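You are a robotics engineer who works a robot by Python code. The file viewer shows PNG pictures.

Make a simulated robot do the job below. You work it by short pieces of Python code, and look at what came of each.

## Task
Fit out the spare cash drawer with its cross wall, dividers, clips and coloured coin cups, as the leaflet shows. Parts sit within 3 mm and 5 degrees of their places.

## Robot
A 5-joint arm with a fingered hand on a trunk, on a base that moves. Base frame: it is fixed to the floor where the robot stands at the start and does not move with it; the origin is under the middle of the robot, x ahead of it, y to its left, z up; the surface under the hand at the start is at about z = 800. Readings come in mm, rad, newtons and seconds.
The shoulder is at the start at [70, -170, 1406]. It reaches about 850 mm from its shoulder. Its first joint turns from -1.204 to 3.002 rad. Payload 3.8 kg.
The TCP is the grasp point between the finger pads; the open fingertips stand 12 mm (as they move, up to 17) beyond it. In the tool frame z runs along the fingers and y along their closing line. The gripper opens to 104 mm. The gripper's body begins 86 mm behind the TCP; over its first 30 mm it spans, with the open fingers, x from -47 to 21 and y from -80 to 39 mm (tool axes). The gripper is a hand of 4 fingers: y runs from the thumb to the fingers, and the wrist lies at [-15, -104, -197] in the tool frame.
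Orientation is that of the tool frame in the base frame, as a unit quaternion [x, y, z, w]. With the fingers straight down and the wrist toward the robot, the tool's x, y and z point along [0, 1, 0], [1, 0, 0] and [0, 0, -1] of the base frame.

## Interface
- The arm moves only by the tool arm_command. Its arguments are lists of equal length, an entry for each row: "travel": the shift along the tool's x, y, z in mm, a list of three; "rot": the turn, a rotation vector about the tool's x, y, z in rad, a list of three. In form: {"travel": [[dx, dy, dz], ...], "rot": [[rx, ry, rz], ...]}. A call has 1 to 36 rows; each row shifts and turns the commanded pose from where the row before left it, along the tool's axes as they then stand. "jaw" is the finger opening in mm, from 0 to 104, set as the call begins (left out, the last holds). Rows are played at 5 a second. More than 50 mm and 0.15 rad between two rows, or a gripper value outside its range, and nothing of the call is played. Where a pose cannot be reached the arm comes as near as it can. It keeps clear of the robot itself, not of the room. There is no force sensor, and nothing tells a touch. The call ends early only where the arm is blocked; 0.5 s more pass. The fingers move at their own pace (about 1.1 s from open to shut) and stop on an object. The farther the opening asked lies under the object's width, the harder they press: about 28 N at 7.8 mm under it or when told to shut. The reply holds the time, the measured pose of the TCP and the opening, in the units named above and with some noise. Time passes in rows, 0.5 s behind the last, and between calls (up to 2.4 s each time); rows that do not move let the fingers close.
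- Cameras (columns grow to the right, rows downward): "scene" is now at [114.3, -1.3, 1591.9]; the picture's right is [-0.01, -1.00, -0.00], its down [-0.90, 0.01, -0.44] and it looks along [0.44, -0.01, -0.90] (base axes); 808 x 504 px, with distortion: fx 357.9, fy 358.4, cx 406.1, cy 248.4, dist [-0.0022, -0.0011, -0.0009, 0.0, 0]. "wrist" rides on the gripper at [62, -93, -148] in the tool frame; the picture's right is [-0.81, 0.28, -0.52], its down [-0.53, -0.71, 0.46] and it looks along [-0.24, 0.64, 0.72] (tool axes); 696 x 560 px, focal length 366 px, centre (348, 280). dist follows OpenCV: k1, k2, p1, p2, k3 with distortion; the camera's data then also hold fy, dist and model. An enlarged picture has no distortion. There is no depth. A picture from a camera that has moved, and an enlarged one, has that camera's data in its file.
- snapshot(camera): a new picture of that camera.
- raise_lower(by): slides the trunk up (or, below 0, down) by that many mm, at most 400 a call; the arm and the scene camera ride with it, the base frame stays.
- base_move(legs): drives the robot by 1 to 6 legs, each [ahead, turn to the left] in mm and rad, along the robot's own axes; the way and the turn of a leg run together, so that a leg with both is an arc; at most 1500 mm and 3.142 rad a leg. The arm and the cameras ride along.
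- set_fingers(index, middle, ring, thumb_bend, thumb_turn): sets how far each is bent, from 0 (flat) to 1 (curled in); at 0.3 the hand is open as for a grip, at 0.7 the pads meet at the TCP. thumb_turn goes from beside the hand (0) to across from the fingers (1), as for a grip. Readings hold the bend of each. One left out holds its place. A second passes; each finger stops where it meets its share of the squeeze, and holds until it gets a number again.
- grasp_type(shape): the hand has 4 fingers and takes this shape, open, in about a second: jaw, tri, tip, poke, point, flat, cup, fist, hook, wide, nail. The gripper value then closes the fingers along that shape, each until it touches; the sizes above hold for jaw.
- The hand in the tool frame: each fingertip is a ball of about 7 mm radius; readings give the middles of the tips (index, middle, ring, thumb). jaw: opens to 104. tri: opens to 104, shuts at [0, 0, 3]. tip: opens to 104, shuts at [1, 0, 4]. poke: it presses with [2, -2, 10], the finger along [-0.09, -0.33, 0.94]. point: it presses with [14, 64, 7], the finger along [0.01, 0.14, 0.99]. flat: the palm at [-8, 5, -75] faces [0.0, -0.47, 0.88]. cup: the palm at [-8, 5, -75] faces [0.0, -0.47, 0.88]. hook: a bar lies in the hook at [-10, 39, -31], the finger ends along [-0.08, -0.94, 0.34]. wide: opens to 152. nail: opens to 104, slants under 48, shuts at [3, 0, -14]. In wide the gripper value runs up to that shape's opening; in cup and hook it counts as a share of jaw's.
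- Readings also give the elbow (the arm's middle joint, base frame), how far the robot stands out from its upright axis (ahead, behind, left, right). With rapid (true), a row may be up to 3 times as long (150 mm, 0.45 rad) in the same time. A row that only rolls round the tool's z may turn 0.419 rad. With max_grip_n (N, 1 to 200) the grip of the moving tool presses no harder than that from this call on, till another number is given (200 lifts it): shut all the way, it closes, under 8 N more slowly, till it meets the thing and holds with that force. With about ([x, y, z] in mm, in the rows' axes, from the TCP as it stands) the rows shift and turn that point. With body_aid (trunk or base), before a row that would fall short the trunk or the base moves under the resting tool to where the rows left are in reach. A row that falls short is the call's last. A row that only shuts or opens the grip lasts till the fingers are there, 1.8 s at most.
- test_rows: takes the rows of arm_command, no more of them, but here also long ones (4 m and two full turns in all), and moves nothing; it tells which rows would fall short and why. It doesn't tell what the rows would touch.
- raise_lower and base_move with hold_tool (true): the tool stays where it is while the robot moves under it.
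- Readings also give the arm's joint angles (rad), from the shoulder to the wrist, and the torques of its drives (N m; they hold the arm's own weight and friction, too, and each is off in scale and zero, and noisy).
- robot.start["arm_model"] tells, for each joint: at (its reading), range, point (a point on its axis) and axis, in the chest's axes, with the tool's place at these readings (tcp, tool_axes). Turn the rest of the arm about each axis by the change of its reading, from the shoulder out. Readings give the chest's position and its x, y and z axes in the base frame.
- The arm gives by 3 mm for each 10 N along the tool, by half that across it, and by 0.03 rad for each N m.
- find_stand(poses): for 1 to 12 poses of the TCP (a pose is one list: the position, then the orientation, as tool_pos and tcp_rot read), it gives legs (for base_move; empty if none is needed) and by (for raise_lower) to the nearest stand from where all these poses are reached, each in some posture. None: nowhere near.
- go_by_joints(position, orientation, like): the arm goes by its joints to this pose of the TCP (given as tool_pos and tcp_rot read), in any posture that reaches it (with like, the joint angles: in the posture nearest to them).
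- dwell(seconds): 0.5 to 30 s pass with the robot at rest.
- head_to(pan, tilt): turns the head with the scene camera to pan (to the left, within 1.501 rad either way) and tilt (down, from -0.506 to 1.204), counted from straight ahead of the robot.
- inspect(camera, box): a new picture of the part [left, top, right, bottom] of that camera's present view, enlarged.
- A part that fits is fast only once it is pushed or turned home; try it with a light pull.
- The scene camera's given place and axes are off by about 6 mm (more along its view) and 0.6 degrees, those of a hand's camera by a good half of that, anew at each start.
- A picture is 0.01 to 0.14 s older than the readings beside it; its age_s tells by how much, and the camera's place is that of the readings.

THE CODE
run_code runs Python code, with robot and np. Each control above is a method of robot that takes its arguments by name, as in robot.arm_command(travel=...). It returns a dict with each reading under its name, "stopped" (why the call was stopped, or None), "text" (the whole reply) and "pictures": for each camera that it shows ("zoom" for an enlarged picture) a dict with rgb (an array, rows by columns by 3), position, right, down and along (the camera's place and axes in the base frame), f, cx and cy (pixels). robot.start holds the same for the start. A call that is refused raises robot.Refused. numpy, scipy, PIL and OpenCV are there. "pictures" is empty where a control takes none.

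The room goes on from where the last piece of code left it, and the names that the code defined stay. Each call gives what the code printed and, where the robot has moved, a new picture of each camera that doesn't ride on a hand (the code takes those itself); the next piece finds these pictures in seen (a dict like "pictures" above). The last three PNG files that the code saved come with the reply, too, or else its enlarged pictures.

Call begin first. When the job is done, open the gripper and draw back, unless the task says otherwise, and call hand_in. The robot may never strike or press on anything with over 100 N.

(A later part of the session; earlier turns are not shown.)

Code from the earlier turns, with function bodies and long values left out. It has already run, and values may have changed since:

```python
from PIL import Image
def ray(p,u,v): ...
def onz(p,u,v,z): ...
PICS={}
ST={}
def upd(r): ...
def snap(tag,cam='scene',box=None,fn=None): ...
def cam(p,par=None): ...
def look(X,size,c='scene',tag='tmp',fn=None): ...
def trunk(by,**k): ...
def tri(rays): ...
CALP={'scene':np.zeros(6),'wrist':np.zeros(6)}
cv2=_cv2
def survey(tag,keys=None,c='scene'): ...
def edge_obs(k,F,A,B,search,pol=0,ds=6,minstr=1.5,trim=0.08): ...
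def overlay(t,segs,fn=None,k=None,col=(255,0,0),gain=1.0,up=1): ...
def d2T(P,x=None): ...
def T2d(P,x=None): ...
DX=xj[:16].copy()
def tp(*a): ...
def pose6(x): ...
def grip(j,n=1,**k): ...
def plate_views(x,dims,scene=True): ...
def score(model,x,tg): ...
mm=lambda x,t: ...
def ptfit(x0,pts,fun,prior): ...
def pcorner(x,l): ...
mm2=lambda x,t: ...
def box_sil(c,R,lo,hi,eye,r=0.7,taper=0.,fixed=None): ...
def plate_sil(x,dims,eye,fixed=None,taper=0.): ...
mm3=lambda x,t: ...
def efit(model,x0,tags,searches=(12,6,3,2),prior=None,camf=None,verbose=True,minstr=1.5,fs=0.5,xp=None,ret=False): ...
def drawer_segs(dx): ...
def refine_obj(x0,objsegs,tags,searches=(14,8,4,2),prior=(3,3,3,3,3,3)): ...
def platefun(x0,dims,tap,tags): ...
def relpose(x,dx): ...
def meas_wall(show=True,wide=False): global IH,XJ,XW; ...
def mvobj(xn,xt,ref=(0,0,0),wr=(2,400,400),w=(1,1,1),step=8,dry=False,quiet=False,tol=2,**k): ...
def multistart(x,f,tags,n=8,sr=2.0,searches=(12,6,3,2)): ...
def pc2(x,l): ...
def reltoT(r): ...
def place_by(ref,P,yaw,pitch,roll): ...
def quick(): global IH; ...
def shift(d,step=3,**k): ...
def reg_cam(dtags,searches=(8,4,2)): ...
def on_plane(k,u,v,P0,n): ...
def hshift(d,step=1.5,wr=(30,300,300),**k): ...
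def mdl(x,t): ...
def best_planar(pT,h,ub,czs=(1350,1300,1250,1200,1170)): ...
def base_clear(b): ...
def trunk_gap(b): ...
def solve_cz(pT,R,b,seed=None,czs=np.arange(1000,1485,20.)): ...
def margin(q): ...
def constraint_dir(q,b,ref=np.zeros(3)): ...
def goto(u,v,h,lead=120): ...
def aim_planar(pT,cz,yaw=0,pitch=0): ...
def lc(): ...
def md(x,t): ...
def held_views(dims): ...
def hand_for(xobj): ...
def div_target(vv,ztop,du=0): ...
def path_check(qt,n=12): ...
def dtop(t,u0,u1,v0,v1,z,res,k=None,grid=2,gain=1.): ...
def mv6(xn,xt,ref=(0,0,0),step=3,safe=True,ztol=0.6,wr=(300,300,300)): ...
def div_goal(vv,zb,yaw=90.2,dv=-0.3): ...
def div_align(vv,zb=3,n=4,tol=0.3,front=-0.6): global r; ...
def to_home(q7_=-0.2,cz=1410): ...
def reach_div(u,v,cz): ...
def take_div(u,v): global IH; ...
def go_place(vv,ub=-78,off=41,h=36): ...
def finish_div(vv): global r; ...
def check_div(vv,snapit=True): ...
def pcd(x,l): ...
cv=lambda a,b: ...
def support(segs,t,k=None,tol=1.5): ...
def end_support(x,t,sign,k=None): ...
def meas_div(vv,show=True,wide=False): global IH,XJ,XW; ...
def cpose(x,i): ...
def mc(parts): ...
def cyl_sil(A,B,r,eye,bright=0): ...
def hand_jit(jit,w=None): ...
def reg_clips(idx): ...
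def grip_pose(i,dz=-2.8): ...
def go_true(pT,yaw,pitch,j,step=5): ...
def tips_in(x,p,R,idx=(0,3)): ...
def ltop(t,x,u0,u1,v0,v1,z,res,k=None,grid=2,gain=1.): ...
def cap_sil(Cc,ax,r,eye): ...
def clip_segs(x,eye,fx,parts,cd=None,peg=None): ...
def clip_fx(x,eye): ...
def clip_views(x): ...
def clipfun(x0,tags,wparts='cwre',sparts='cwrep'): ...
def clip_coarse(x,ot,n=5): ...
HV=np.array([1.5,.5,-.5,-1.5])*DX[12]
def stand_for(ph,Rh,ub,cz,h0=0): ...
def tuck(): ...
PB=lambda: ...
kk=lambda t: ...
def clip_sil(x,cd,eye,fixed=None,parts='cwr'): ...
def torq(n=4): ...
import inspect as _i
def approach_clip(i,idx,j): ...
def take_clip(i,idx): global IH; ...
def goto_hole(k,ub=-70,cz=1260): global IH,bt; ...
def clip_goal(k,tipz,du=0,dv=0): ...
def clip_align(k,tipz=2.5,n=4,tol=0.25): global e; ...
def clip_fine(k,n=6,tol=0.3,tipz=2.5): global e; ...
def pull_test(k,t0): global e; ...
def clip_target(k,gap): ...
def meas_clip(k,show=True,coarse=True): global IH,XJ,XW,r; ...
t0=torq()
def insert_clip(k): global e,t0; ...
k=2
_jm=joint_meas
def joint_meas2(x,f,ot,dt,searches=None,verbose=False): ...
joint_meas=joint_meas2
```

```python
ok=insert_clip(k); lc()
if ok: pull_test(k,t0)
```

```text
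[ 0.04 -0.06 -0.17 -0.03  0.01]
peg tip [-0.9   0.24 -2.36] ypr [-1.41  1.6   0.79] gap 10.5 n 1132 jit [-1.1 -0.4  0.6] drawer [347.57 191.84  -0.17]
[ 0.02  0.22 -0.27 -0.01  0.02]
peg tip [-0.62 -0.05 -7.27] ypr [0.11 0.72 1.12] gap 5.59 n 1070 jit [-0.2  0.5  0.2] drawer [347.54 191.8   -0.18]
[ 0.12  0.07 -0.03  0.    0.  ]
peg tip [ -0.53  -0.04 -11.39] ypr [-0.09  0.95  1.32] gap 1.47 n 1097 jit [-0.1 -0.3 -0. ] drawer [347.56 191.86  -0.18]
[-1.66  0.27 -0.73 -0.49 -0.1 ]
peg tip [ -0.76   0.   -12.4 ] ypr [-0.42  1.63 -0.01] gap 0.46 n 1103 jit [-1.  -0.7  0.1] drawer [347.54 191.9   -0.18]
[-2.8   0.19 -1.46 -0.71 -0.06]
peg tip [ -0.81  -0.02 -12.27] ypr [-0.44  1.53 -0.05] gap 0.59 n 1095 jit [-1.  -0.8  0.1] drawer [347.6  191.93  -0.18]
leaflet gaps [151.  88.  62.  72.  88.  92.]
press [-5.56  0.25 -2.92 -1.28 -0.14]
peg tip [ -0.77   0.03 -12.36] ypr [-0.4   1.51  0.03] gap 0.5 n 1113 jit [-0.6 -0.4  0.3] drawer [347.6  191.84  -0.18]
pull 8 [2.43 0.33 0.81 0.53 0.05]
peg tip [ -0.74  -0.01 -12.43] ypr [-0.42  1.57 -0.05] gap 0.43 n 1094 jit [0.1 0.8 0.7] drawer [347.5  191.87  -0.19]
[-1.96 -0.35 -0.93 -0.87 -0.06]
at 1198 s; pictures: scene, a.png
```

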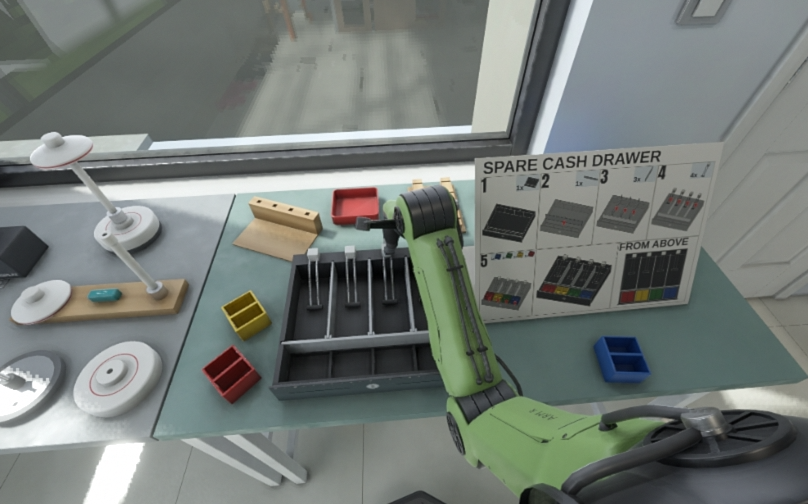

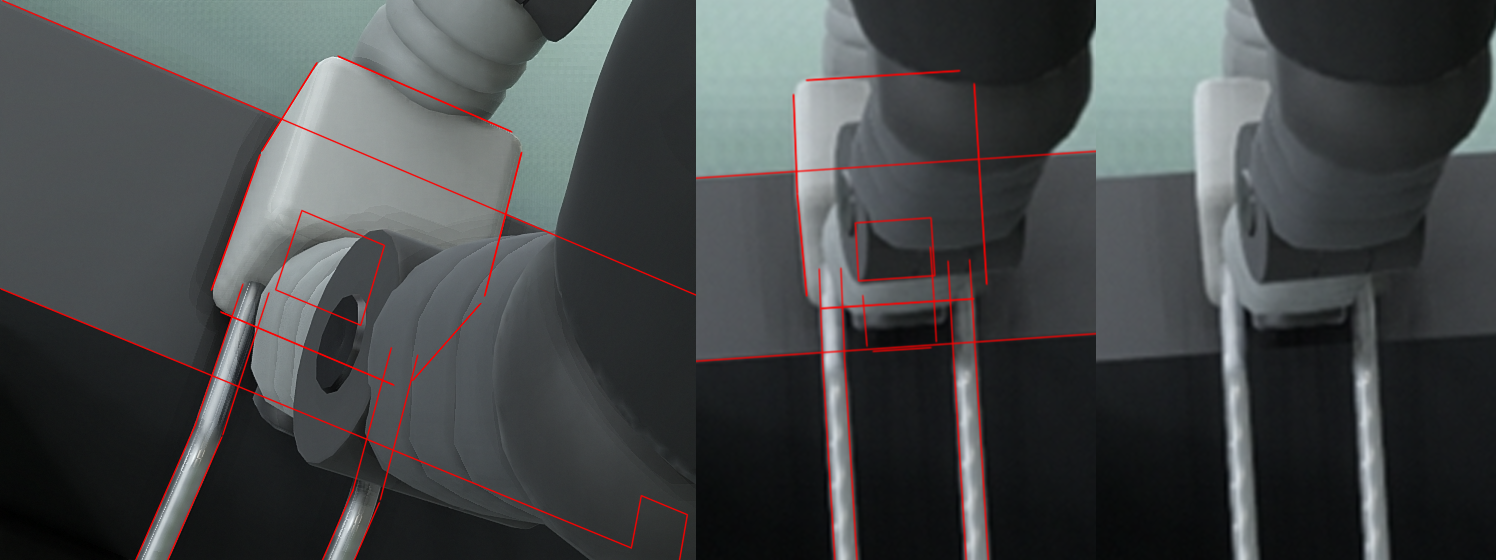

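```python
trunk(1); grip(32); trunk(40)
trunk(1410-ST['chest position'][2]); tuck()
look(d2T([100,0,0]),330,'scene',tag='t',fn='a.png')
look([420,-60,870],150,'scene',tag='t',fn='b.png')
look([420,-350,870],170,'scene',tag='t',fn='c.png')
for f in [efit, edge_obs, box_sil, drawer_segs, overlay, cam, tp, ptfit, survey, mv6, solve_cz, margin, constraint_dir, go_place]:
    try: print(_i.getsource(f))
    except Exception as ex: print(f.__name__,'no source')
```

```text
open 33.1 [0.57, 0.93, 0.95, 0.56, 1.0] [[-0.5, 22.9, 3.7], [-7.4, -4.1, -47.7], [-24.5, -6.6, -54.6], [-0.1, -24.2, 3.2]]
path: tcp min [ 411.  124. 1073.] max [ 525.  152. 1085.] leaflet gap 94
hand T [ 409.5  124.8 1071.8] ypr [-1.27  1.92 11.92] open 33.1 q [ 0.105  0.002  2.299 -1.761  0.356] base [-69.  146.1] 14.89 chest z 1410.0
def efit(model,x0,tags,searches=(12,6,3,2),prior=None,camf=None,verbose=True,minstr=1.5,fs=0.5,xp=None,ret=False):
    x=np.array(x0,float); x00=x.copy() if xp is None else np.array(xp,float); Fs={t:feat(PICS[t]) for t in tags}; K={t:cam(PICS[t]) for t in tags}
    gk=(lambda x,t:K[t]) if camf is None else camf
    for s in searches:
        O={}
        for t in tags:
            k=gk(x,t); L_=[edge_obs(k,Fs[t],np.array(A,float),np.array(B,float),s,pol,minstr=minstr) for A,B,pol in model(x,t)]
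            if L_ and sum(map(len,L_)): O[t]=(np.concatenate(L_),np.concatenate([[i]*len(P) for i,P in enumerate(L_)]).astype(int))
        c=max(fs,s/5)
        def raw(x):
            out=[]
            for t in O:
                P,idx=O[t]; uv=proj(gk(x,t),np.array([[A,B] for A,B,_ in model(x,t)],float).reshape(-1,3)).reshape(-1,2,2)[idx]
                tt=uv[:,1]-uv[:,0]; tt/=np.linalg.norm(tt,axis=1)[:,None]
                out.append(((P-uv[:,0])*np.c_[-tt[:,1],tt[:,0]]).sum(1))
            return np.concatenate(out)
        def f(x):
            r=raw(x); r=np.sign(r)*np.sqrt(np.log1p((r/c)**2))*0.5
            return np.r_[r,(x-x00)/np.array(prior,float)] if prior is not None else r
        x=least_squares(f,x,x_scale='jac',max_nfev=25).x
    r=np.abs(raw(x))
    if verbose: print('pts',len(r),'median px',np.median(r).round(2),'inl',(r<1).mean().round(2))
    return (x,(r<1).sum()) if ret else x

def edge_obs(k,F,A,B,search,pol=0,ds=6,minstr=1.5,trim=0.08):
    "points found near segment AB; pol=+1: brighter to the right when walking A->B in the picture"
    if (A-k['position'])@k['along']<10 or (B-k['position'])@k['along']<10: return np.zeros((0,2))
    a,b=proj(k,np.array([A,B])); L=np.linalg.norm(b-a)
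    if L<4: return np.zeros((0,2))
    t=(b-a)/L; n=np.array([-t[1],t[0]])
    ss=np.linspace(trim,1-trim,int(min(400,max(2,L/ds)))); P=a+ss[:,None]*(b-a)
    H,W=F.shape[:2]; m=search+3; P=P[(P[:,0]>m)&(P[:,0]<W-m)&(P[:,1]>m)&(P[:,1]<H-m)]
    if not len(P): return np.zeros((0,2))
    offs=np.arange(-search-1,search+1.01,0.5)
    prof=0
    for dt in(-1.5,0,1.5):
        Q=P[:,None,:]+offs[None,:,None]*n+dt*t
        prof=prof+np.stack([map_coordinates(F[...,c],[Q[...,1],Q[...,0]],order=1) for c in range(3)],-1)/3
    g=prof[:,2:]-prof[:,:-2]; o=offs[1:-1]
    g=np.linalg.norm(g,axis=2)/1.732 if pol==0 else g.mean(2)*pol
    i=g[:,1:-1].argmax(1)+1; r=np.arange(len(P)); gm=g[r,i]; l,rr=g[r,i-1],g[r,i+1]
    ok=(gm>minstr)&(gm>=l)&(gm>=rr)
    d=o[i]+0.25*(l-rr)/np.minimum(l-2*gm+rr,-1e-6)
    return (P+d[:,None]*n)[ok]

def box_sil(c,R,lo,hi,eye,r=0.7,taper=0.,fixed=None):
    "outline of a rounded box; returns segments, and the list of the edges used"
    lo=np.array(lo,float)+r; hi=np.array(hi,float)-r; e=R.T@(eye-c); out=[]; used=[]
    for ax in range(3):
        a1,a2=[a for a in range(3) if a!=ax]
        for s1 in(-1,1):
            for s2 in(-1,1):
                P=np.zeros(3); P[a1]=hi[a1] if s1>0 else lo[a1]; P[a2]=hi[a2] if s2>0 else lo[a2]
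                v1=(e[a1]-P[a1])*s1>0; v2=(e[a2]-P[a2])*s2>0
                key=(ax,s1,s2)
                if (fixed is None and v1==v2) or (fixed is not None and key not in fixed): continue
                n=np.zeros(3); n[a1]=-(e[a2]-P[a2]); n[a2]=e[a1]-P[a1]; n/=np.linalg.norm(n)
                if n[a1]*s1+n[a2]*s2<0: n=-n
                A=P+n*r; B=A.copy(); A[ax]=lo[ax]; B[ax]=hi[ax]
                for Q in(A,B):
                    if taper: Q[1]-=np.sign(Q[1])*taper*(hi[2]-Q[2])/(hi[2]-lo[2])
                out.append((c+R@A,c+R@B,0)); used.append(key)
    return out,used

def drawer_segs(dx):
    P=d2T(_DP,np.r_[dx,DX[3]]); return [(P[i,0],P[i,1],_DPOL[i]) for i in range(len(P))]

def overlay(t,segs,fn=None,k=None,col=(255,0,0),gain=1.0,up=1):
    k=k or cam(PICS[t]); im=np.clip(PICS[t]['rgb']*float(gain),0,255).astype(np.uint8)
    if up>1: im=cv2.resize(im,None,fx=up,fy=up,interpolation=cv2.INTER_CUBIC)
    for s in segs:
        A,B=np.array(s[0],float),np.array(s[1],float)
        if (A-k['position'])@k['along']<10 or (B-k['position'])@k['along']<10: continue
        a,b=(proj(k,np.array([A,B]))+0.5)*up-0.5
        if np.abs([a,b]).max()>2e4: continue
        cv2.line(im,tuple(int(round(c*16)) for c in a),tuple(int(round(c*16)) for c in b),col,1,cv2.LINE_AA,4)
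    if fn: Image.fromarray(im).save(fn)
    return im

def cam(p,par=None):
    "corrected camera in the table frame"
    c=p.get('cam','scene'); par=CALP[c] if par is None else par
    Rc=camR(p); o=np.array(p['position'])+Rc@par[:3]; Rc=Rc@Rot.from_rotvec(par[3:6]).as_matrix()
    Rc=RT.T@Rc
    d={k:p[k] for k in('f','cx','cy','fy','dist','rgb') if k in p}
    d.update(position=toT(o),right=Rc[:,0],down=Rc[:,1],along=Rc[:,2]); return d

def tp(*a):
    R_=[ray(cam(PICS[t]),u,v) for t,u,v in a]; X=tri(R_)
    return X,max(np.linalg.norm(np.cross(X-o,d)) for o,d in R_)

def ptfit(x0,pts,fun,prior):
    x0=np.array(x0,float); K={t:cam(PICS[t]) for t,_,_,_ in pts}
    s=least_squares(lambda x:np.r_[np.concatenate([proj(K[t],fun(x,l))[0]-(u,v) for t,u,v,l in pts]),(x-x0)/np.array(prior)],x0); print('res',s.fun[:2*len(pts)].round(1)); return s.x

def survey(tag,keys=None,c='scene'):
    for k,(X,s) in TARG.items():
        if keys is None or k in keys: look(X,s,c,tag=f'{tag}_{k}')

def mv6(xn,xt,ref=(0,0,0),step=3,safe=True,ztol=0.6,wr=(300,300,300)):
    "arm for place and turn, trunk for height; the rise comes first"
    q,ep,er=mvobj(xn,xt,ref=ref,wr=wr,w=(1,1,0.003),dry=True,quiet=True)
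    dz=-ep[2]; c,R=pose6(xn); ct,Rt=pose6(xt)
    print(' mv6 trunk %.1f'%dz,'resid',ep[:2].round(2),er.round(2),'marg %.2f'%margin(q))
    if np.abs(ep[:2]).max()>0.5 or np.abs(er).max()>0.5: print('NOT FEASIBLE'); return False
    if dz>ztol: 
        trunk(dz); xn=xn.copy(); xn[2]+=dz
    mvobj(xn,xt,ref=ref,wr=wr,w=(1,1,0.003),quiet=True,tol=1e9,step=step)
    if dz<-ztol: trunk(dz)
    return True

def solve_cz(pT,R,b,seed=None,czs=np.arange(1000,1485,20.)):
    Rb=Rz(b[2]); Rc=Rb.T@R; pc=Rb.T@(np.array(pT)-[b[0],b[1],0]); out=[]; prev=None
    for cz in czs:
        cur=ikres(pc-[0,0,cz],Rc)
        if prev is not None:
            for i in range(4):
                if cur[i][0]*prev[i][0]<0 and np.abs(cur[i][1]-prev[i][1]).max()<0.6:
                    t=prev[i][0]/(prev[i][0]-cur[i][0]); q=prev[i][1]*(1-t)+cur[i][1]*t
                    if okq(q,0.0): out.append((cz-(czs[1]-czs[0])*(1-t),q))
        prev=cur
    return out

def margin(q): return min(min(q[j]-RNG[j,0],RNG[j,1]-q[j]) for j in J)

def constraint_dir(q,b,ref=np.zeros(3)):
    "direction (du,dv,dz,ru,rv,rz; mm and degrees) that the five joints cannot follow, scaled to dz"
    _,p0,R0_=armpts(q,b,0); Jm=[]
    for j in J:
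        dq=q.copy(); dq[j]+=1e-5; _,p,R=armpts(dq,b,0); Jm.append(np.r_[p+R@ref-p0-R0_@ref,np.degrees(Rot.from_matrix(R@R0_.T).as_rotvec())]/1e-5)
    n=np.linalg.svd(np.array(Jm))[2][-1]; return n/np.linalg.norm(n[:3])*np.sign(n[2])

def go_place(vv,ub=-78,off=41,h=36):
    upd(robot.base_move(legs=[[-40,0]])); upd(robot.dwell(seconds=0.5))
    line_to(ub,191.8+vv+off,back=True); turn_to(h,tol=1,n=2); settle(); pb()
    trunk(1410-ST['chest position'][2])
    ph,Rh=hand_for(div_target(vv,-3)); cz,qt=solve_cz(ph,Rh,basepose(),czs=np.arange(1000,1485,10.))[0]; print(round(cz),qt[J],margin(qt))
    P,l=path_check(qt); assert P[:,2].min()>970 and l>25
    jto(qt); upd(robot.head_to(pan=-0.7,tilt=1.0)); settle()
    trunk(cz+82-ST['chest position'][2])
at 1209 s; pictures: scene, a.png, b.png, c.png
```

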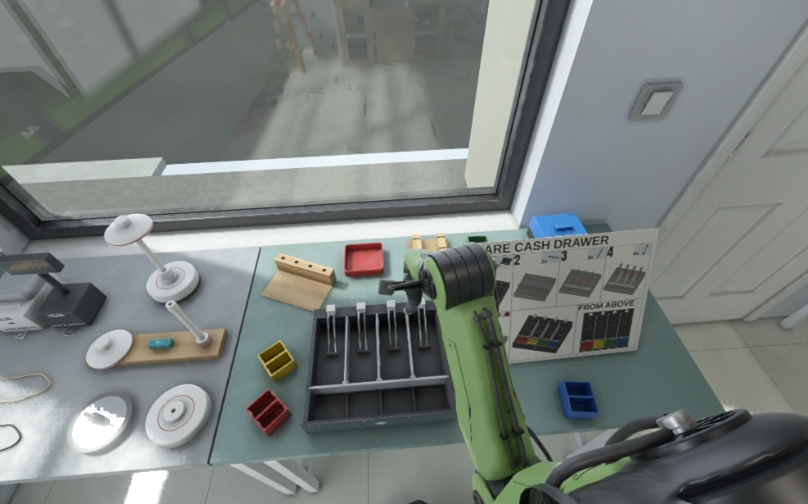

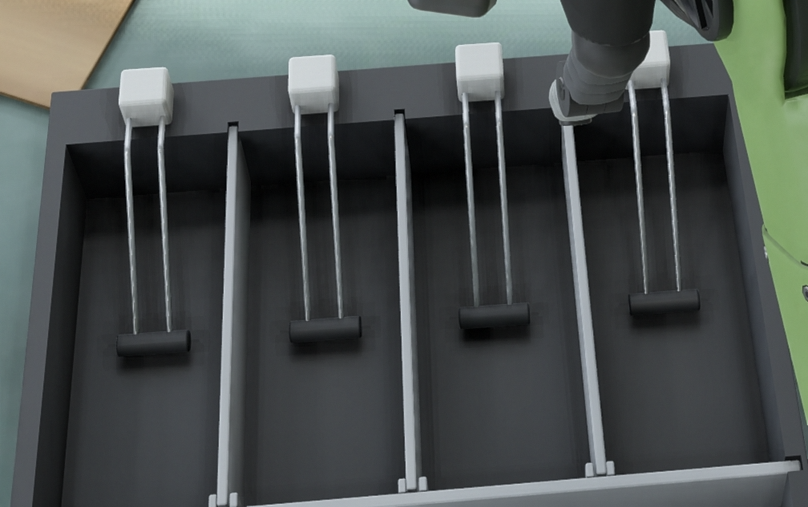

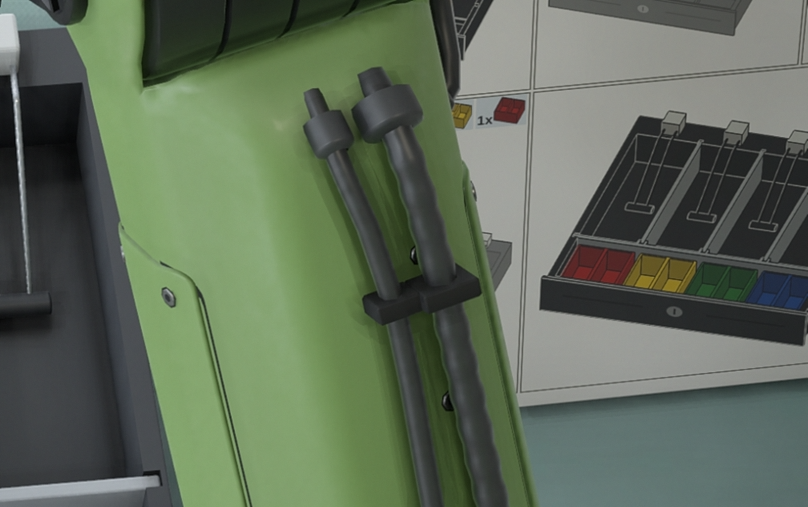

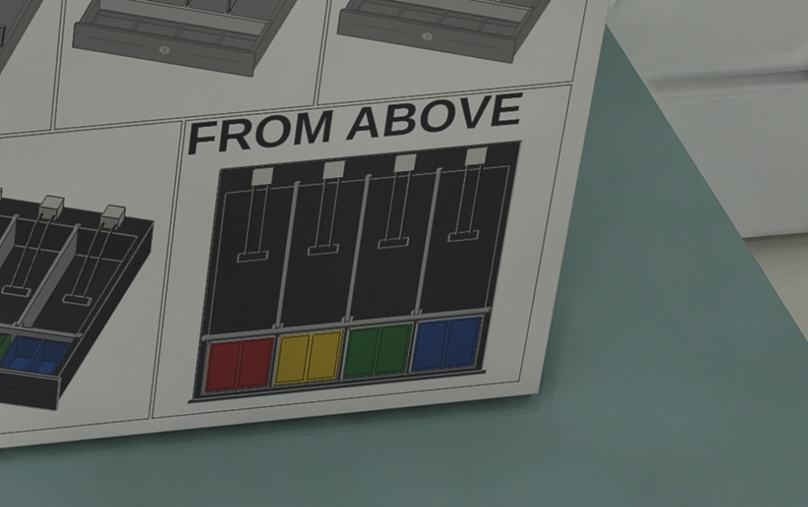

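```python
for nm,P in(('red',[330,420,825]),('yel',[440,415,825]),('blue',[300,-235,825])):
    for cm in('scene','wrist'):
        p=look(P,130,cm,tag='H%s_%s'%(cm[0],nm)); print(nm,cm,p is not None)
for k_ in range(4):
    for cm in('scene','wrist'):
        p=look(d2T([-35,HV[k_],-30]),110,cm,tag='H%s_p%d'%(cm[0],k_)); print(k_,cm,p is not None)
def gam(im,g=0.5): return (255*(im/255.)**g).astype(np.uint8)
def sheet(tags,fn,g=1.0,W=700,H=500,nc=2):
    ims=[cv2.resize(gam(PICS[t]['rgb'],g),None,fx=1,fy=1) for t in tags]
    H=max(i.shape[0] for i in ims); W=max(i.shape[1] for i in ims)
    ims=[np.pad(i,((0,H-i.shape[0]),(0,W-i.shape[1]),(0,0))) for i in ims]
    while len(ims)%nc: ims.append(np.zeros_like(ims[0]))
    Image.fromarray(np.vstack([np.hstack(ims[i:i+nc]) for i in range(0,len(ims),nc)])).save(fn)
sheet(['Hs_red','Hs_yel','Hw_red','Hw_yel'],'a.png')
sheet(['Hs_p0','Hs_p2','Hw_p0','Hw_p2'],'b.png',g=0.55)
```

```text
red scene True
red wrist False
yel scene True
yel wrist True
blue scene True
blue wrist False
0 scene True
0 wrist True
1 scene True
1 wrist True
2 scene True
2 wrist True
3 scene True
3 wrist False
Traceback (most recent call last):
  File "code163", line 14, in <module>
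    sheet(['Hs_red','Hs_yel','Hw_red','Hw_yel'],'a.png')
    ~~~~~^^^^^^^^^^^^^^^^^^^^^^^^^^^^^^^^^^^^^^^^^^^^^^^
  File "code163", line 9, in sheet
    ims=[cv2.resize(gam(PICS[t]['rgb'],g),None,fx=1,fy=1) for t in tags]
                        ~~~~^^^
KeyError: 'Hw_red'
at 1209 s; pictures: 5285_zoom.png, 5287_zoom.png, 5289_zoom.png
```

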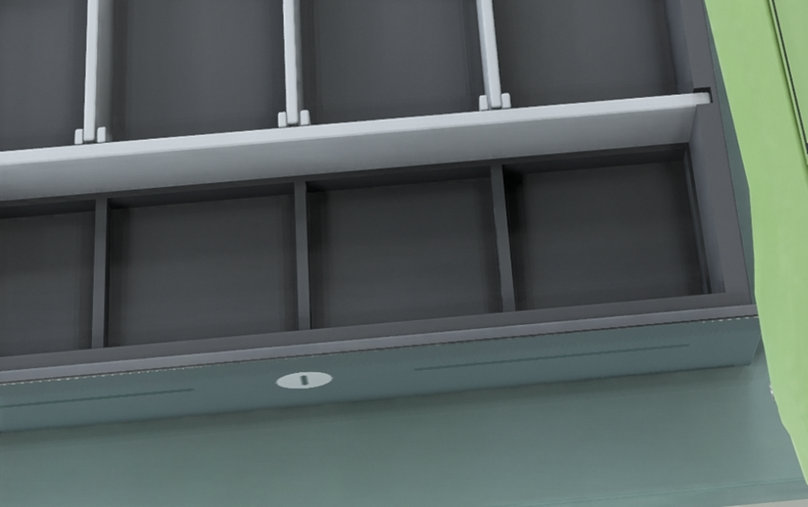

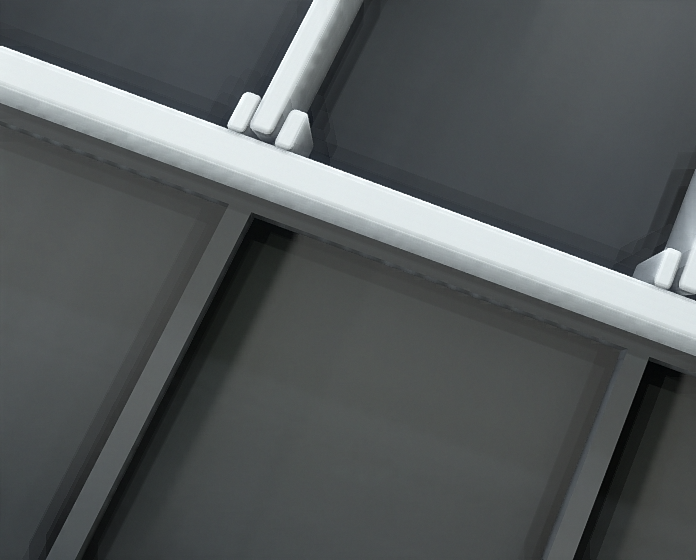

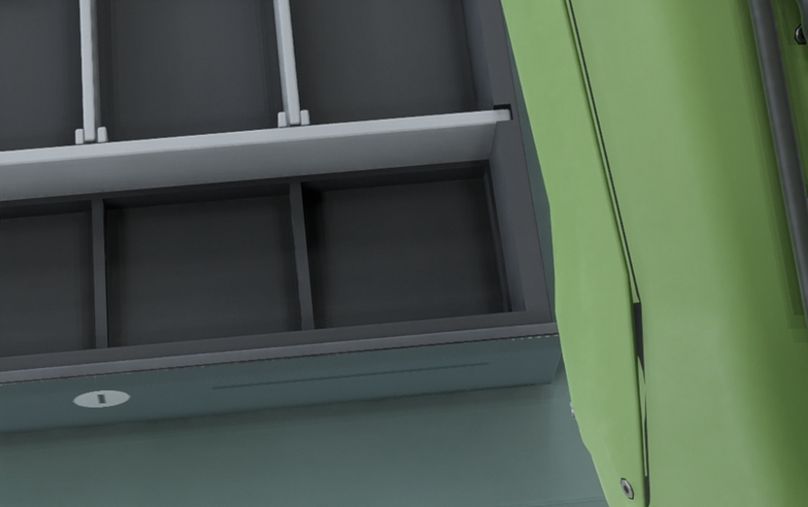

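```python
sheet(['Hs_red','Hs_yel','Hs_blue','Hw_yel'],'a.png')
sheet(['Hs_p0','Hs_p2','Hw_p0','Hw_p1'],'b.png',g=0.55)
print([t for t in PICS if any(s in t for s in('red','yel','blue','green','G'))])
```

```text
['A_green', 'A_yel', 'A_red', 'A_blue', 'B_green', 'B_yel', 'B_red', 'B_blue', 'C_green', 'C_yel', 'C_red', 'C_blue', 'G1', 'G1all', 'G_727', 'G2', 'G_770', 'Gs', 'D_yel', 'D_red', 'D_blue', 'E_green', 'E_yel', 'E_red', 'E_blue', 'Hs_red', 'Hs_yel', 'Hw_yel', 'Hs_blue']
at 1209 s; pictures: a.png, b.png
```

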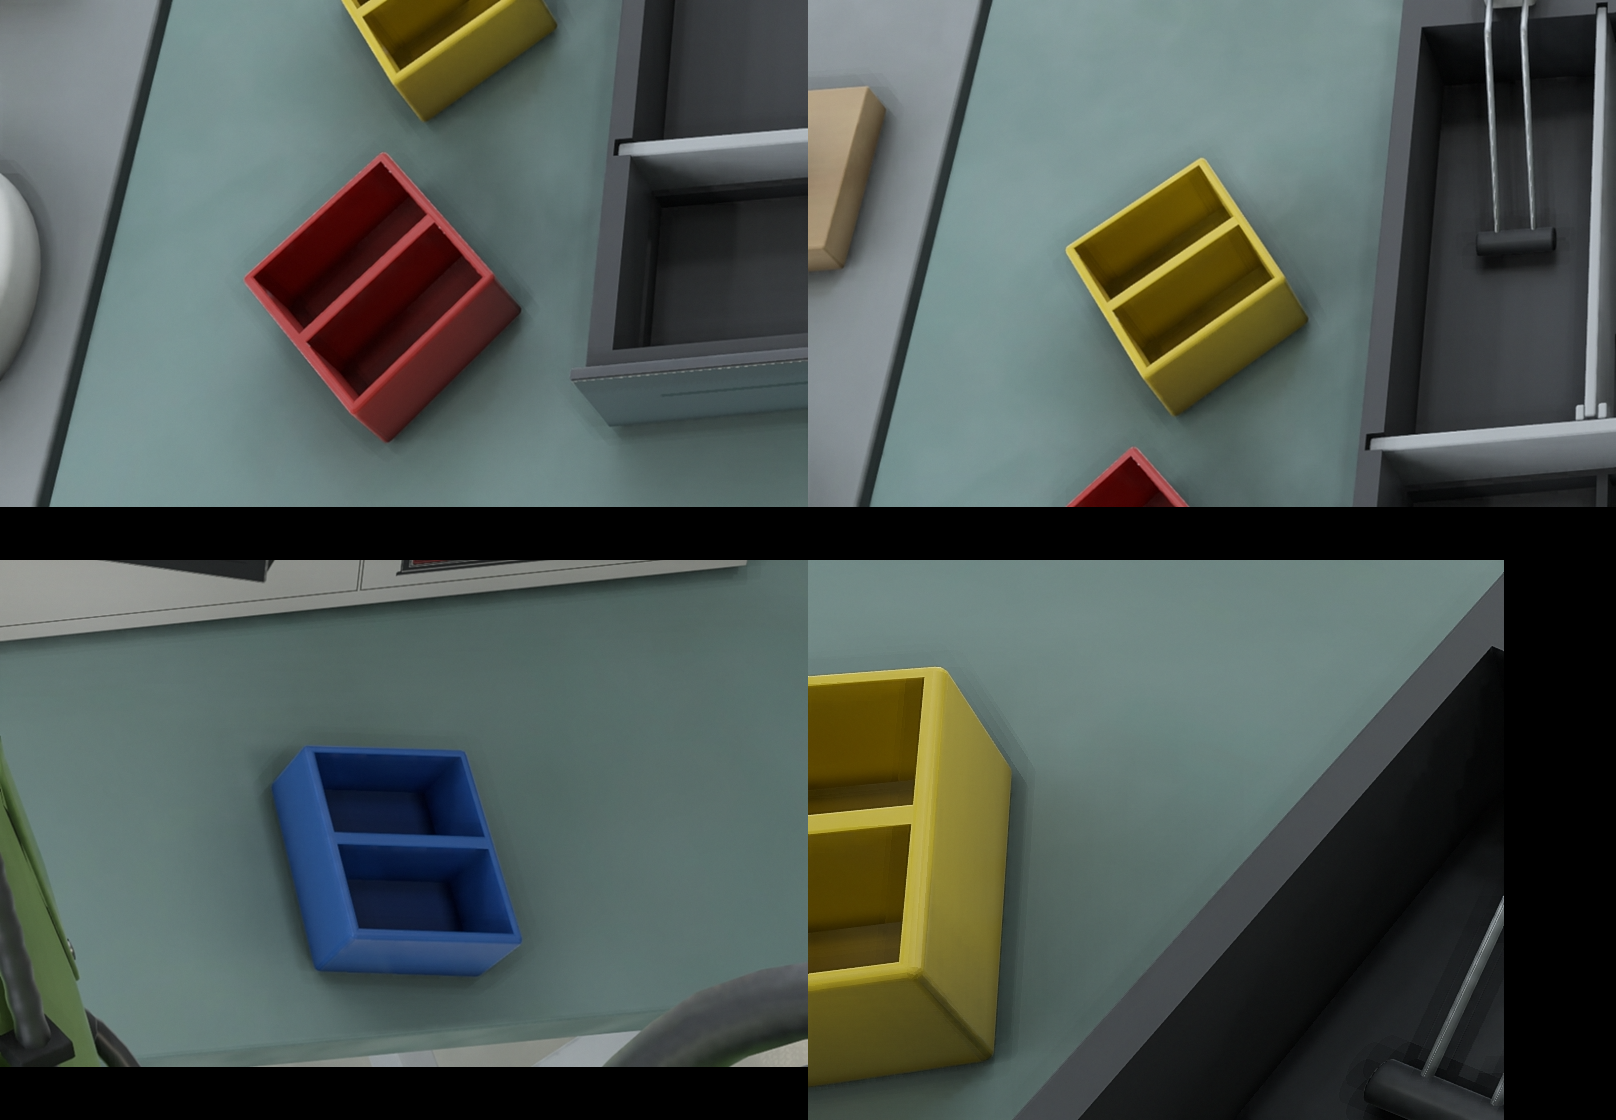

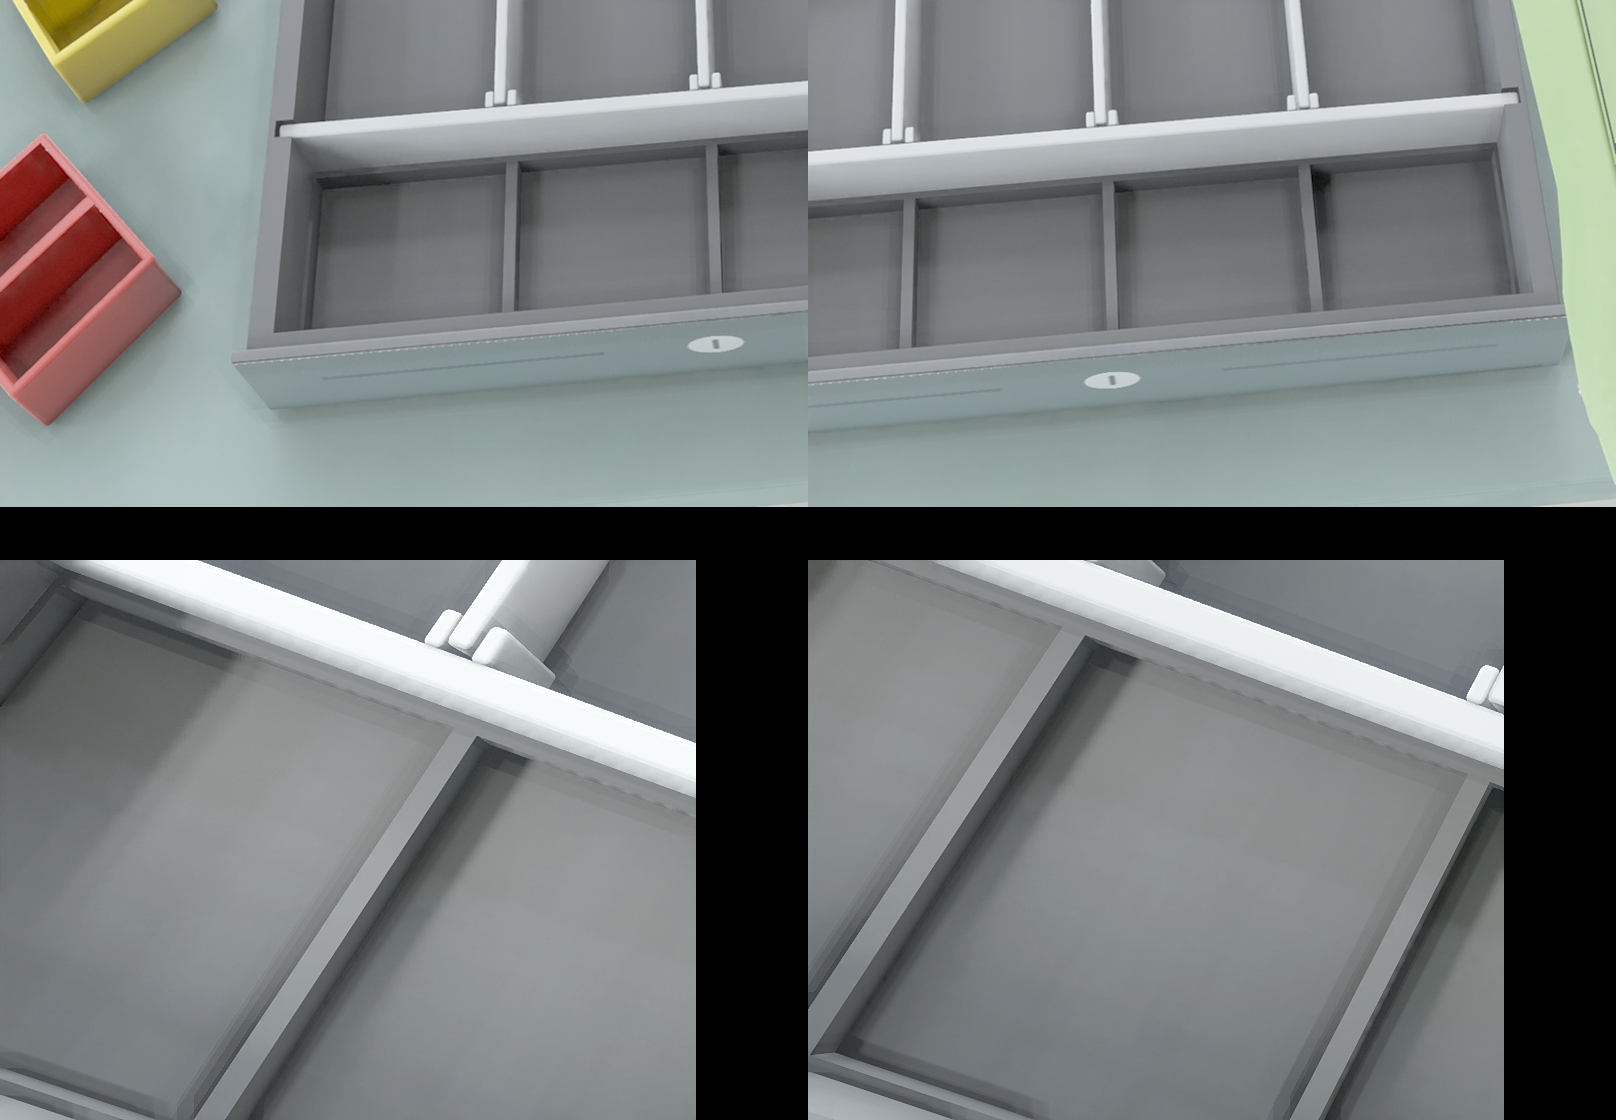

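```python
ZT=799.3
# cup frame: origin at top centre, x along the long side (across the partition), y along the partition
CU=np.array([66.,57.,42.,3.0,2.0,1.5])  # L,W,H,wall,half partition,rounding
def cup_inner(x,cu=None):
    cu=CU if cu is None else cu; L,W,H,wl,hp,rr=cu; c,R=pose6(x); P=lambda a,b:c+R@np.array([a,b,0.]); out=[]
    for s in(1,-1):
        a0,a1=sorted([s*hp,s*(L/2-wl)]); b=W/2-wl
        cs=[(a0,-b),(a1,-b),(a1,b),(a0,b)]
        out+=[(P(*cs[i]),P(*cs[(i+1)%4]),0) for i in range(4)]
    return out
def cup_segs(x,eye,fx=None,cu=None,parts='oi'):
    cu=CU if cu is None else cu; L,W,H,wl,hp,rr=cu; c,R=pose6(x)
    o,used=box_sil(c,R,[-L/2,-W/2,-H],[L/2,W/2,0],eye,rr,0,fx)
    return (o if 'o' in parts else [])+(cup_inner(x,cu) if 'i' in parts else []),used
def cupfun(x0,tags,parts='oi'):
    EYE={t:cam(PICS[t])['position'] for t in tags}; FX={t:cup_segs(x0,EYE[t])[1] for t in tags}
    return lambda x,t,cu=None:cup_segs(x,EYE[t],FX[t],cu,parts)[0]
def init_cup(t,cs,H=42):
    P=np.array([onz(cam(PICS[t]),u,v,ZT+H) for u,v in cs]); print([np.linalg.norm(P[i]-P[(i+1)%4]).round(1) for i in range(4)])
    d=(P[0]-P[3])+(P[1]-P[2]); return np.r_[P.mean(0),np.degrees(np.arctan2(d[1],d[0])),0,0]
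CUP={}
CUP['red']=init_cup('Hs_red',[(384,152),(246,278),(354,415),(493,277)])
CUP['yel']=init_cup('Hs_yel',[(394,158),(258,250),(337,376),(477,279)])
CUP['blue']=init_cup('Hs_blue',[(465,191),(305,186),(355,381),(522,382)])
print(CUP)
sheet(['G1','G2','G_727','G_770','Gs','E_green'],'a.png',nc=2)
```

```text
[np.float64(56.4), np.float64(65.0), np.float64(56.7), np.float64(64.4)]
[np.float64(56.8), np.float64(63.7), np.float64(56.6), np.float64(64.8)]
[np.float64(56.6), np.float64(66.2), np.float64(56.2), np.float64(64.7)]
{'red': array([317.245, 424.408, 841.3  ,  43.609,   0.   ,   0.   ]), 'yel': array([427.978, 422.72 , 841.3  ,  36.08 ,   0.   ,   0.   ]), 'blue': array([ 284.836, -224.983,  841.3  ,   -6.822,    0.   ,    0.   ])}
at 1209 s; pictures: a.png
```

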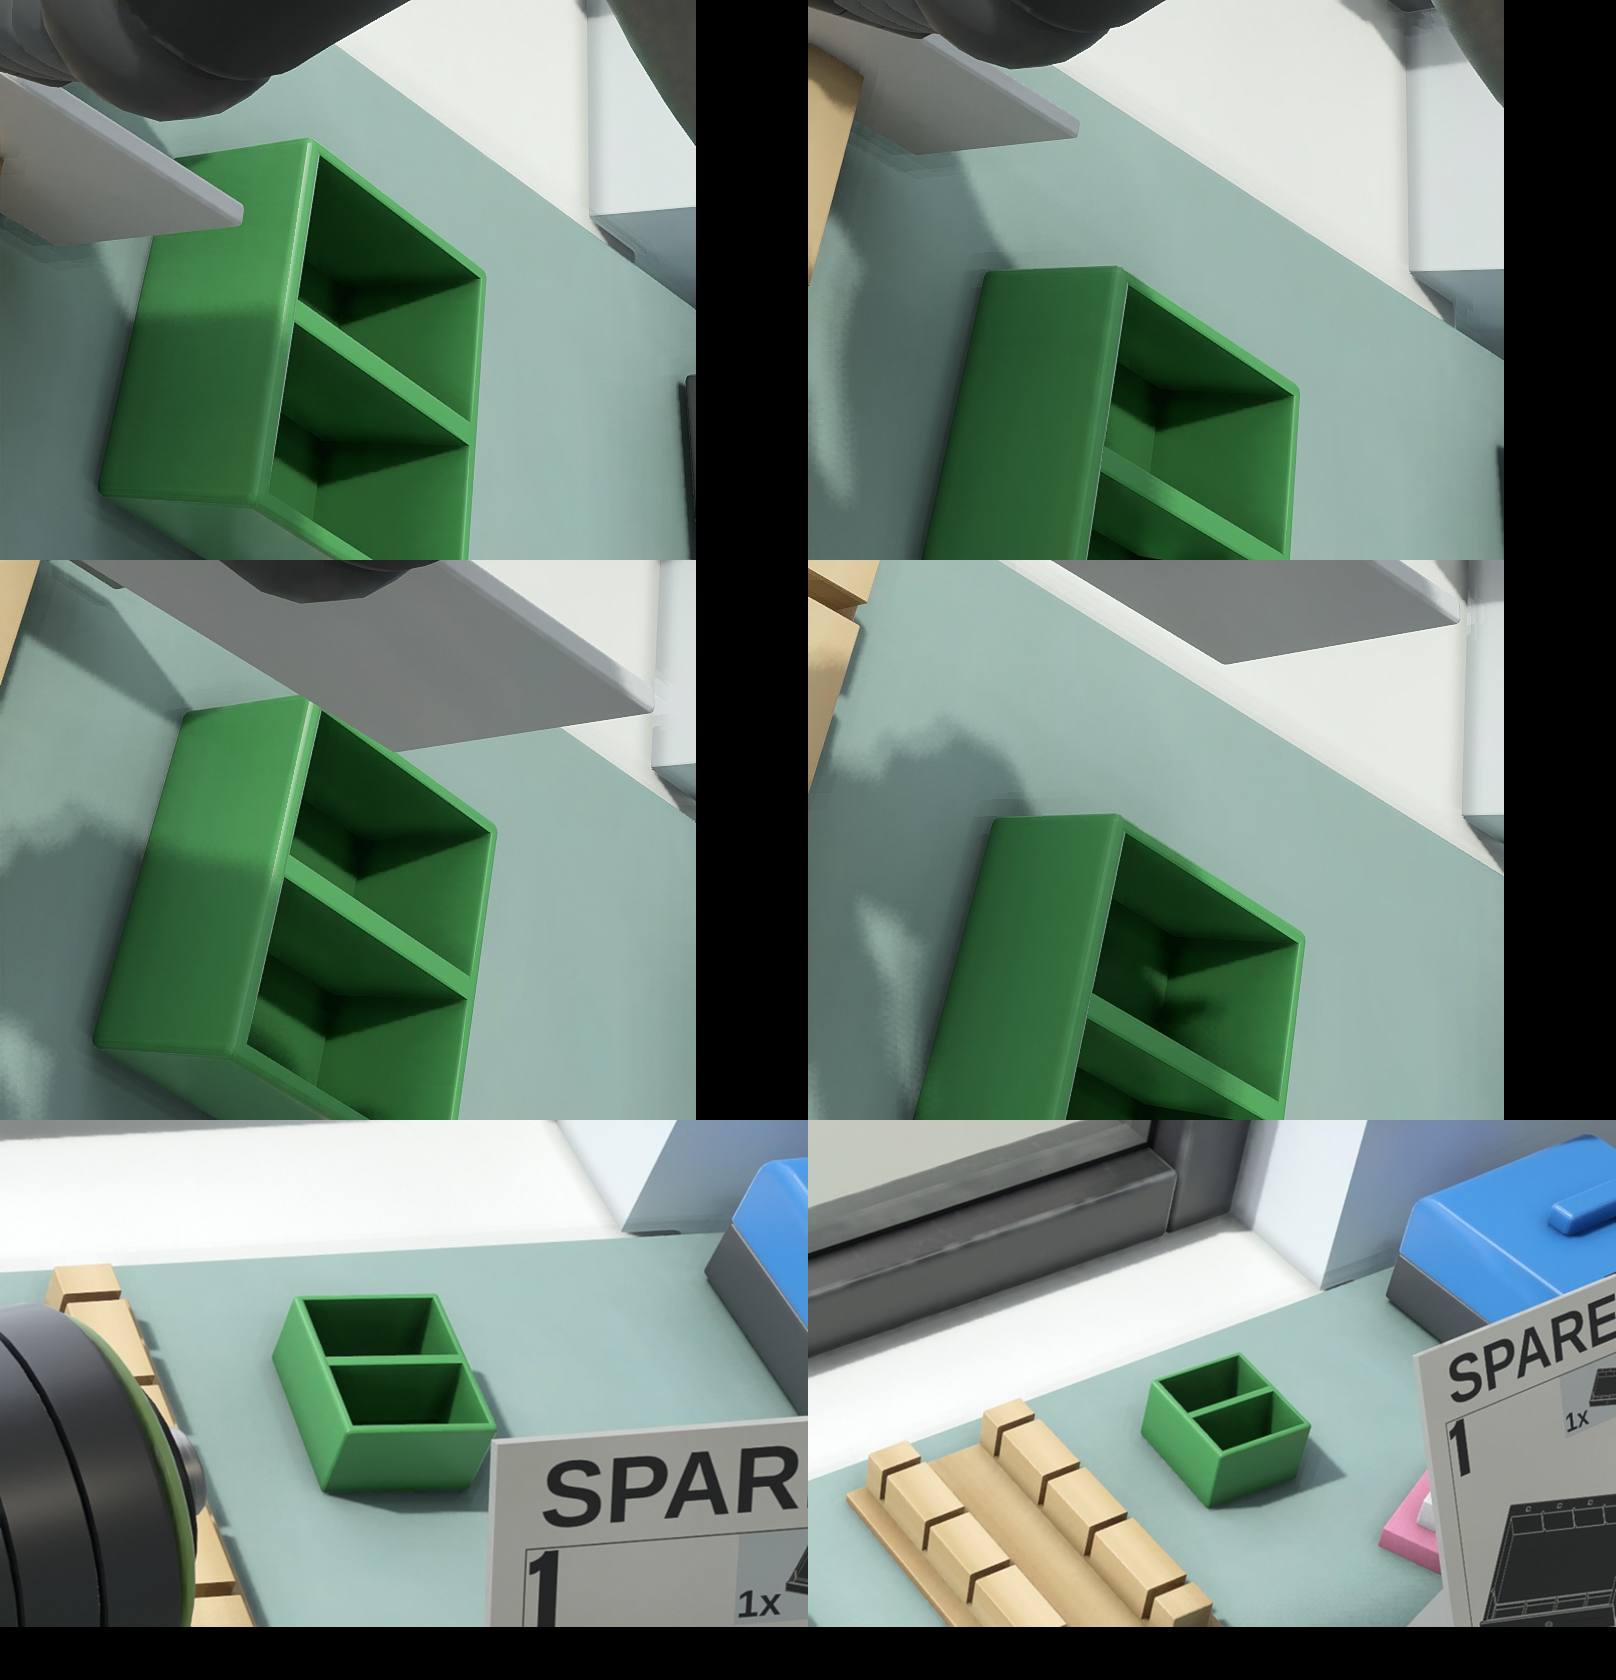

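```python
CUP['green']=init_cup('Gs',[(437,174),(294,177),(349,311),(496,307)])
names=['red','yel','blue','green']
TG={'red':['Hs_red','A_red','B_red','C_red','D_red','E_red'],'yel':['Hs_yel','A_yel','B_yel','C_yel','D_yel','E_yel'],'blue':['Hs_blue','A_blue','B_blue','C_blue','D_blue','E_blue'],'green':['Gs','E_green']}
# estimate height first from clicked bottom corners
for t,top,bot in(('Hs_red',(354,415),(388,442)),('Hs_red',(493,277),(521,311)),('Hs_blue',(305,186),(273,226)),('Gs',(349,311),(325,372))):
    k_=cam(PICS[t]); B=onz(k_,*bot,ZT); o,d=ray(k_,*top); s=((B-o)[:2]@d[:2])/(d[:2]@d[:2]); print(t,(o+s*d-B).round(1))
```

```text
[np.float64(57.1), np.float64(63.9), np.float64(55.9), np.float64(63.5)]
Hs_red [-0.4  0.3 36.7]
Hs_red [ 0.  -0.  38.6]
Hs_blue [ 0.5  0.4 38.8]
Gs [ 0.4  0.5 38.9]
at 1209 s; pictures: none, as the robot has not moved
```

```python
CU=np.array([65.,57.,39.,2.7,2.3,1.5])
CUP['red']=init_cup('Hs_red',[(384,152),(246,278),(354,415),(493,277)],39)
CUP['yel']=init_cup('Hs_yel',[(394,158),(258,250),(337,376),(477,279)],39)
CUP['blue']=init_cup('Hs_blue',[(465,191),(305,186),(355,381),(522,382)],39)
CUP['green']=init_cup('Gs',[(437,174),(294,177),(349,311),(496,307)],39)
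alltags=sum(TG.values(),[]); own={t:n for n in TG for t in TG[n]}
FN={n:cupfun(CUP[n],TG[n]) for n in names}
def unpack(X,n):
    i=names.index(n); return np.r_[X[3*i:3*i+2],ZT+X[14],X[3*i+2],0,0]
def model(X,t): return FN[own[t]](unpack(X,own[t]),t,X[12:18])
X0=np.r_[np.concatenate([CUP[n][[0,1,3]] for n in names]),CU]
X=efit(model,X0,alltags,searches=(8,4,3,2),prior=[3]*12+[3,3,3,1,1,0.3])
print(X[12:].round(2))
for n in names: CUP[n]=unpack(X,n); print(n,CUP[n].round(2))
CU=X[12:18].copy()
Image.fromarray(np.vstack([np.hstack([overlay(t,model(X,t),col=(255,255,255)) for t in row]) for row in(('Hs_red','Hs_yel'),('Hs_blue','Gs'))])).save('a.png')
```

```text
[np.float64(56.6), np.float64(65.2), np.float64(56.9), np.float64(64.6)]
[np.float64(57.0), np.float64(64.0), np.float64(56.8), np.float64(65.1)]
[np.float64(56.9), np.float64(66.5), np.float64(56.4), np.float64(65.0)]
[np.float64(57.3), np.float64(64.1), np.float64(56.1), np.float64(63.7)]
pts 4781 median px 0.35 inl 0.91
[66.34 58.29 40.98  3.12  2.03  2.65]
red [318.24 425.31 840.28  44.13   0.     0.  ]
yel [429.24 423.42 840.28  35.65   0.     0.  ]
blue [ 285.84 -225.83  840.28   -6.85    0.      0.  ]
green [ 723.53 -105.77  840.28   -2.8     0.      0.  ]
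at 1209 s; pictures: a.png
```

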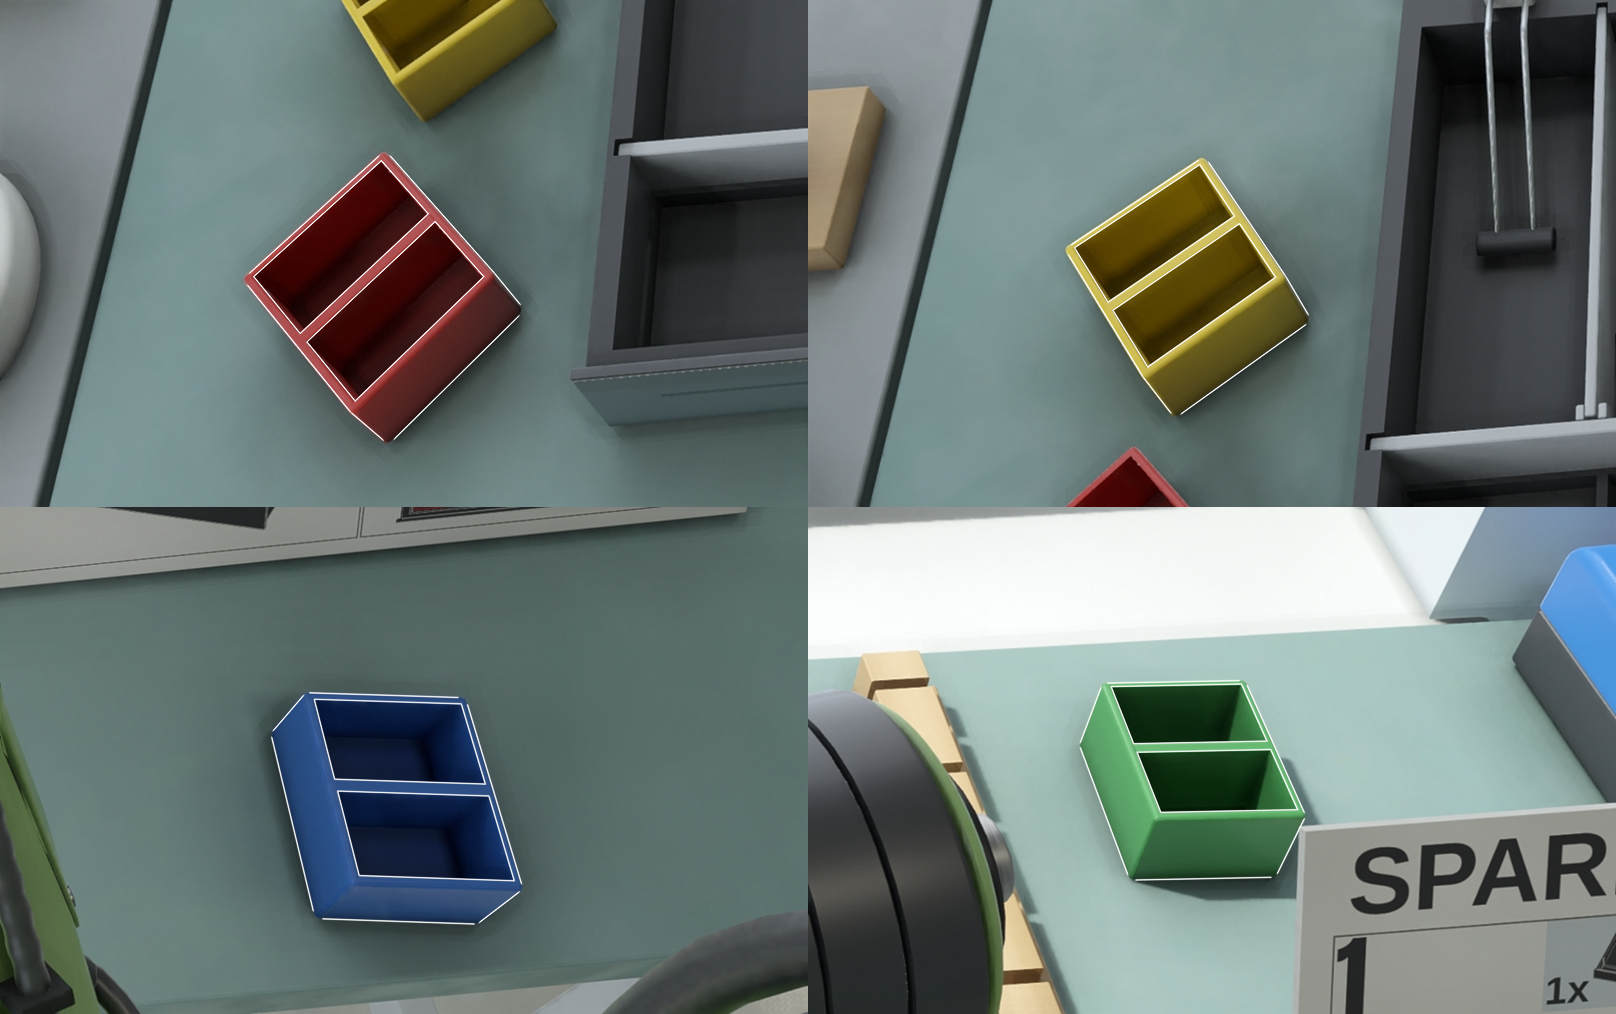

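```python
snap('w_all','wrist')
wt=['w_all']
for nm,P in(('w_d1',[172,100,0]),('w_d2',[120,140,0]),('w_d3',[10,140,0]),('w_d4',[-66,60,0]),('w_d5',[172,-30,0])):
    if look(d2T(P),120,'wrist',tag=nm) is not None: wt.append(nm)
for k_,P in enumerate([[-60,110,-36],[-60,40,-36],[-60,-20,-36],[-10,135,-36]]):
    if look(d2T(P),80,'wrist',tag='Hw_f%d'%k_) is not None: wt.append('Hw_f%d'%k_)
ds=drawer_segs(DX[:3]); cfw=lambda x,t:cam(PICS[t],CALP['wrist']+x)
jw=efit(lambda x,t:ds,np.zeros(6),wt,searches=(14,8,4,2),prior=[.7]*3+[.001]*3,camf=cfw); print(jw,wt)
kk=lambda t:cfw(jw,t) if PICS[t]['cam']=='wrist' else cam(PICS[t])
def tpd(*a):
    R_=[ray(kk(t),u,v) for t,u,v in a]; X=tri(R_); return T2d(X).round(2),round(max(np.linalg.norm(np.cross(X-o,d)) for o,d in R_),2)
print(tpd(('Hw_p0',478,176),('Hs_p0',520,163)))
print(tpd(('Hw_p1',682,223),('Hs_p0',718,147)))
sheet([t for t in wt if t.startswith('Hw_f')],'a.png',g=0.6)
```

```text
pts 1098 median px 0.13 inl 0.96
[ 0.827 -0.46  -0.043  0.    -0.001  0.001] ['w_all', 'w_d1', 'w_d2', 'w_d3', 'w_d4', 'w_d5', 'Hw_f1', 'Hw_f3']
(array([ -5.34,  69.15, -37.41]), np.float64(0.41))
(array([ -5.25,  -2.18, -38.98]), np.float64(0.12))
at 1209 s; pictures: a.png
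```

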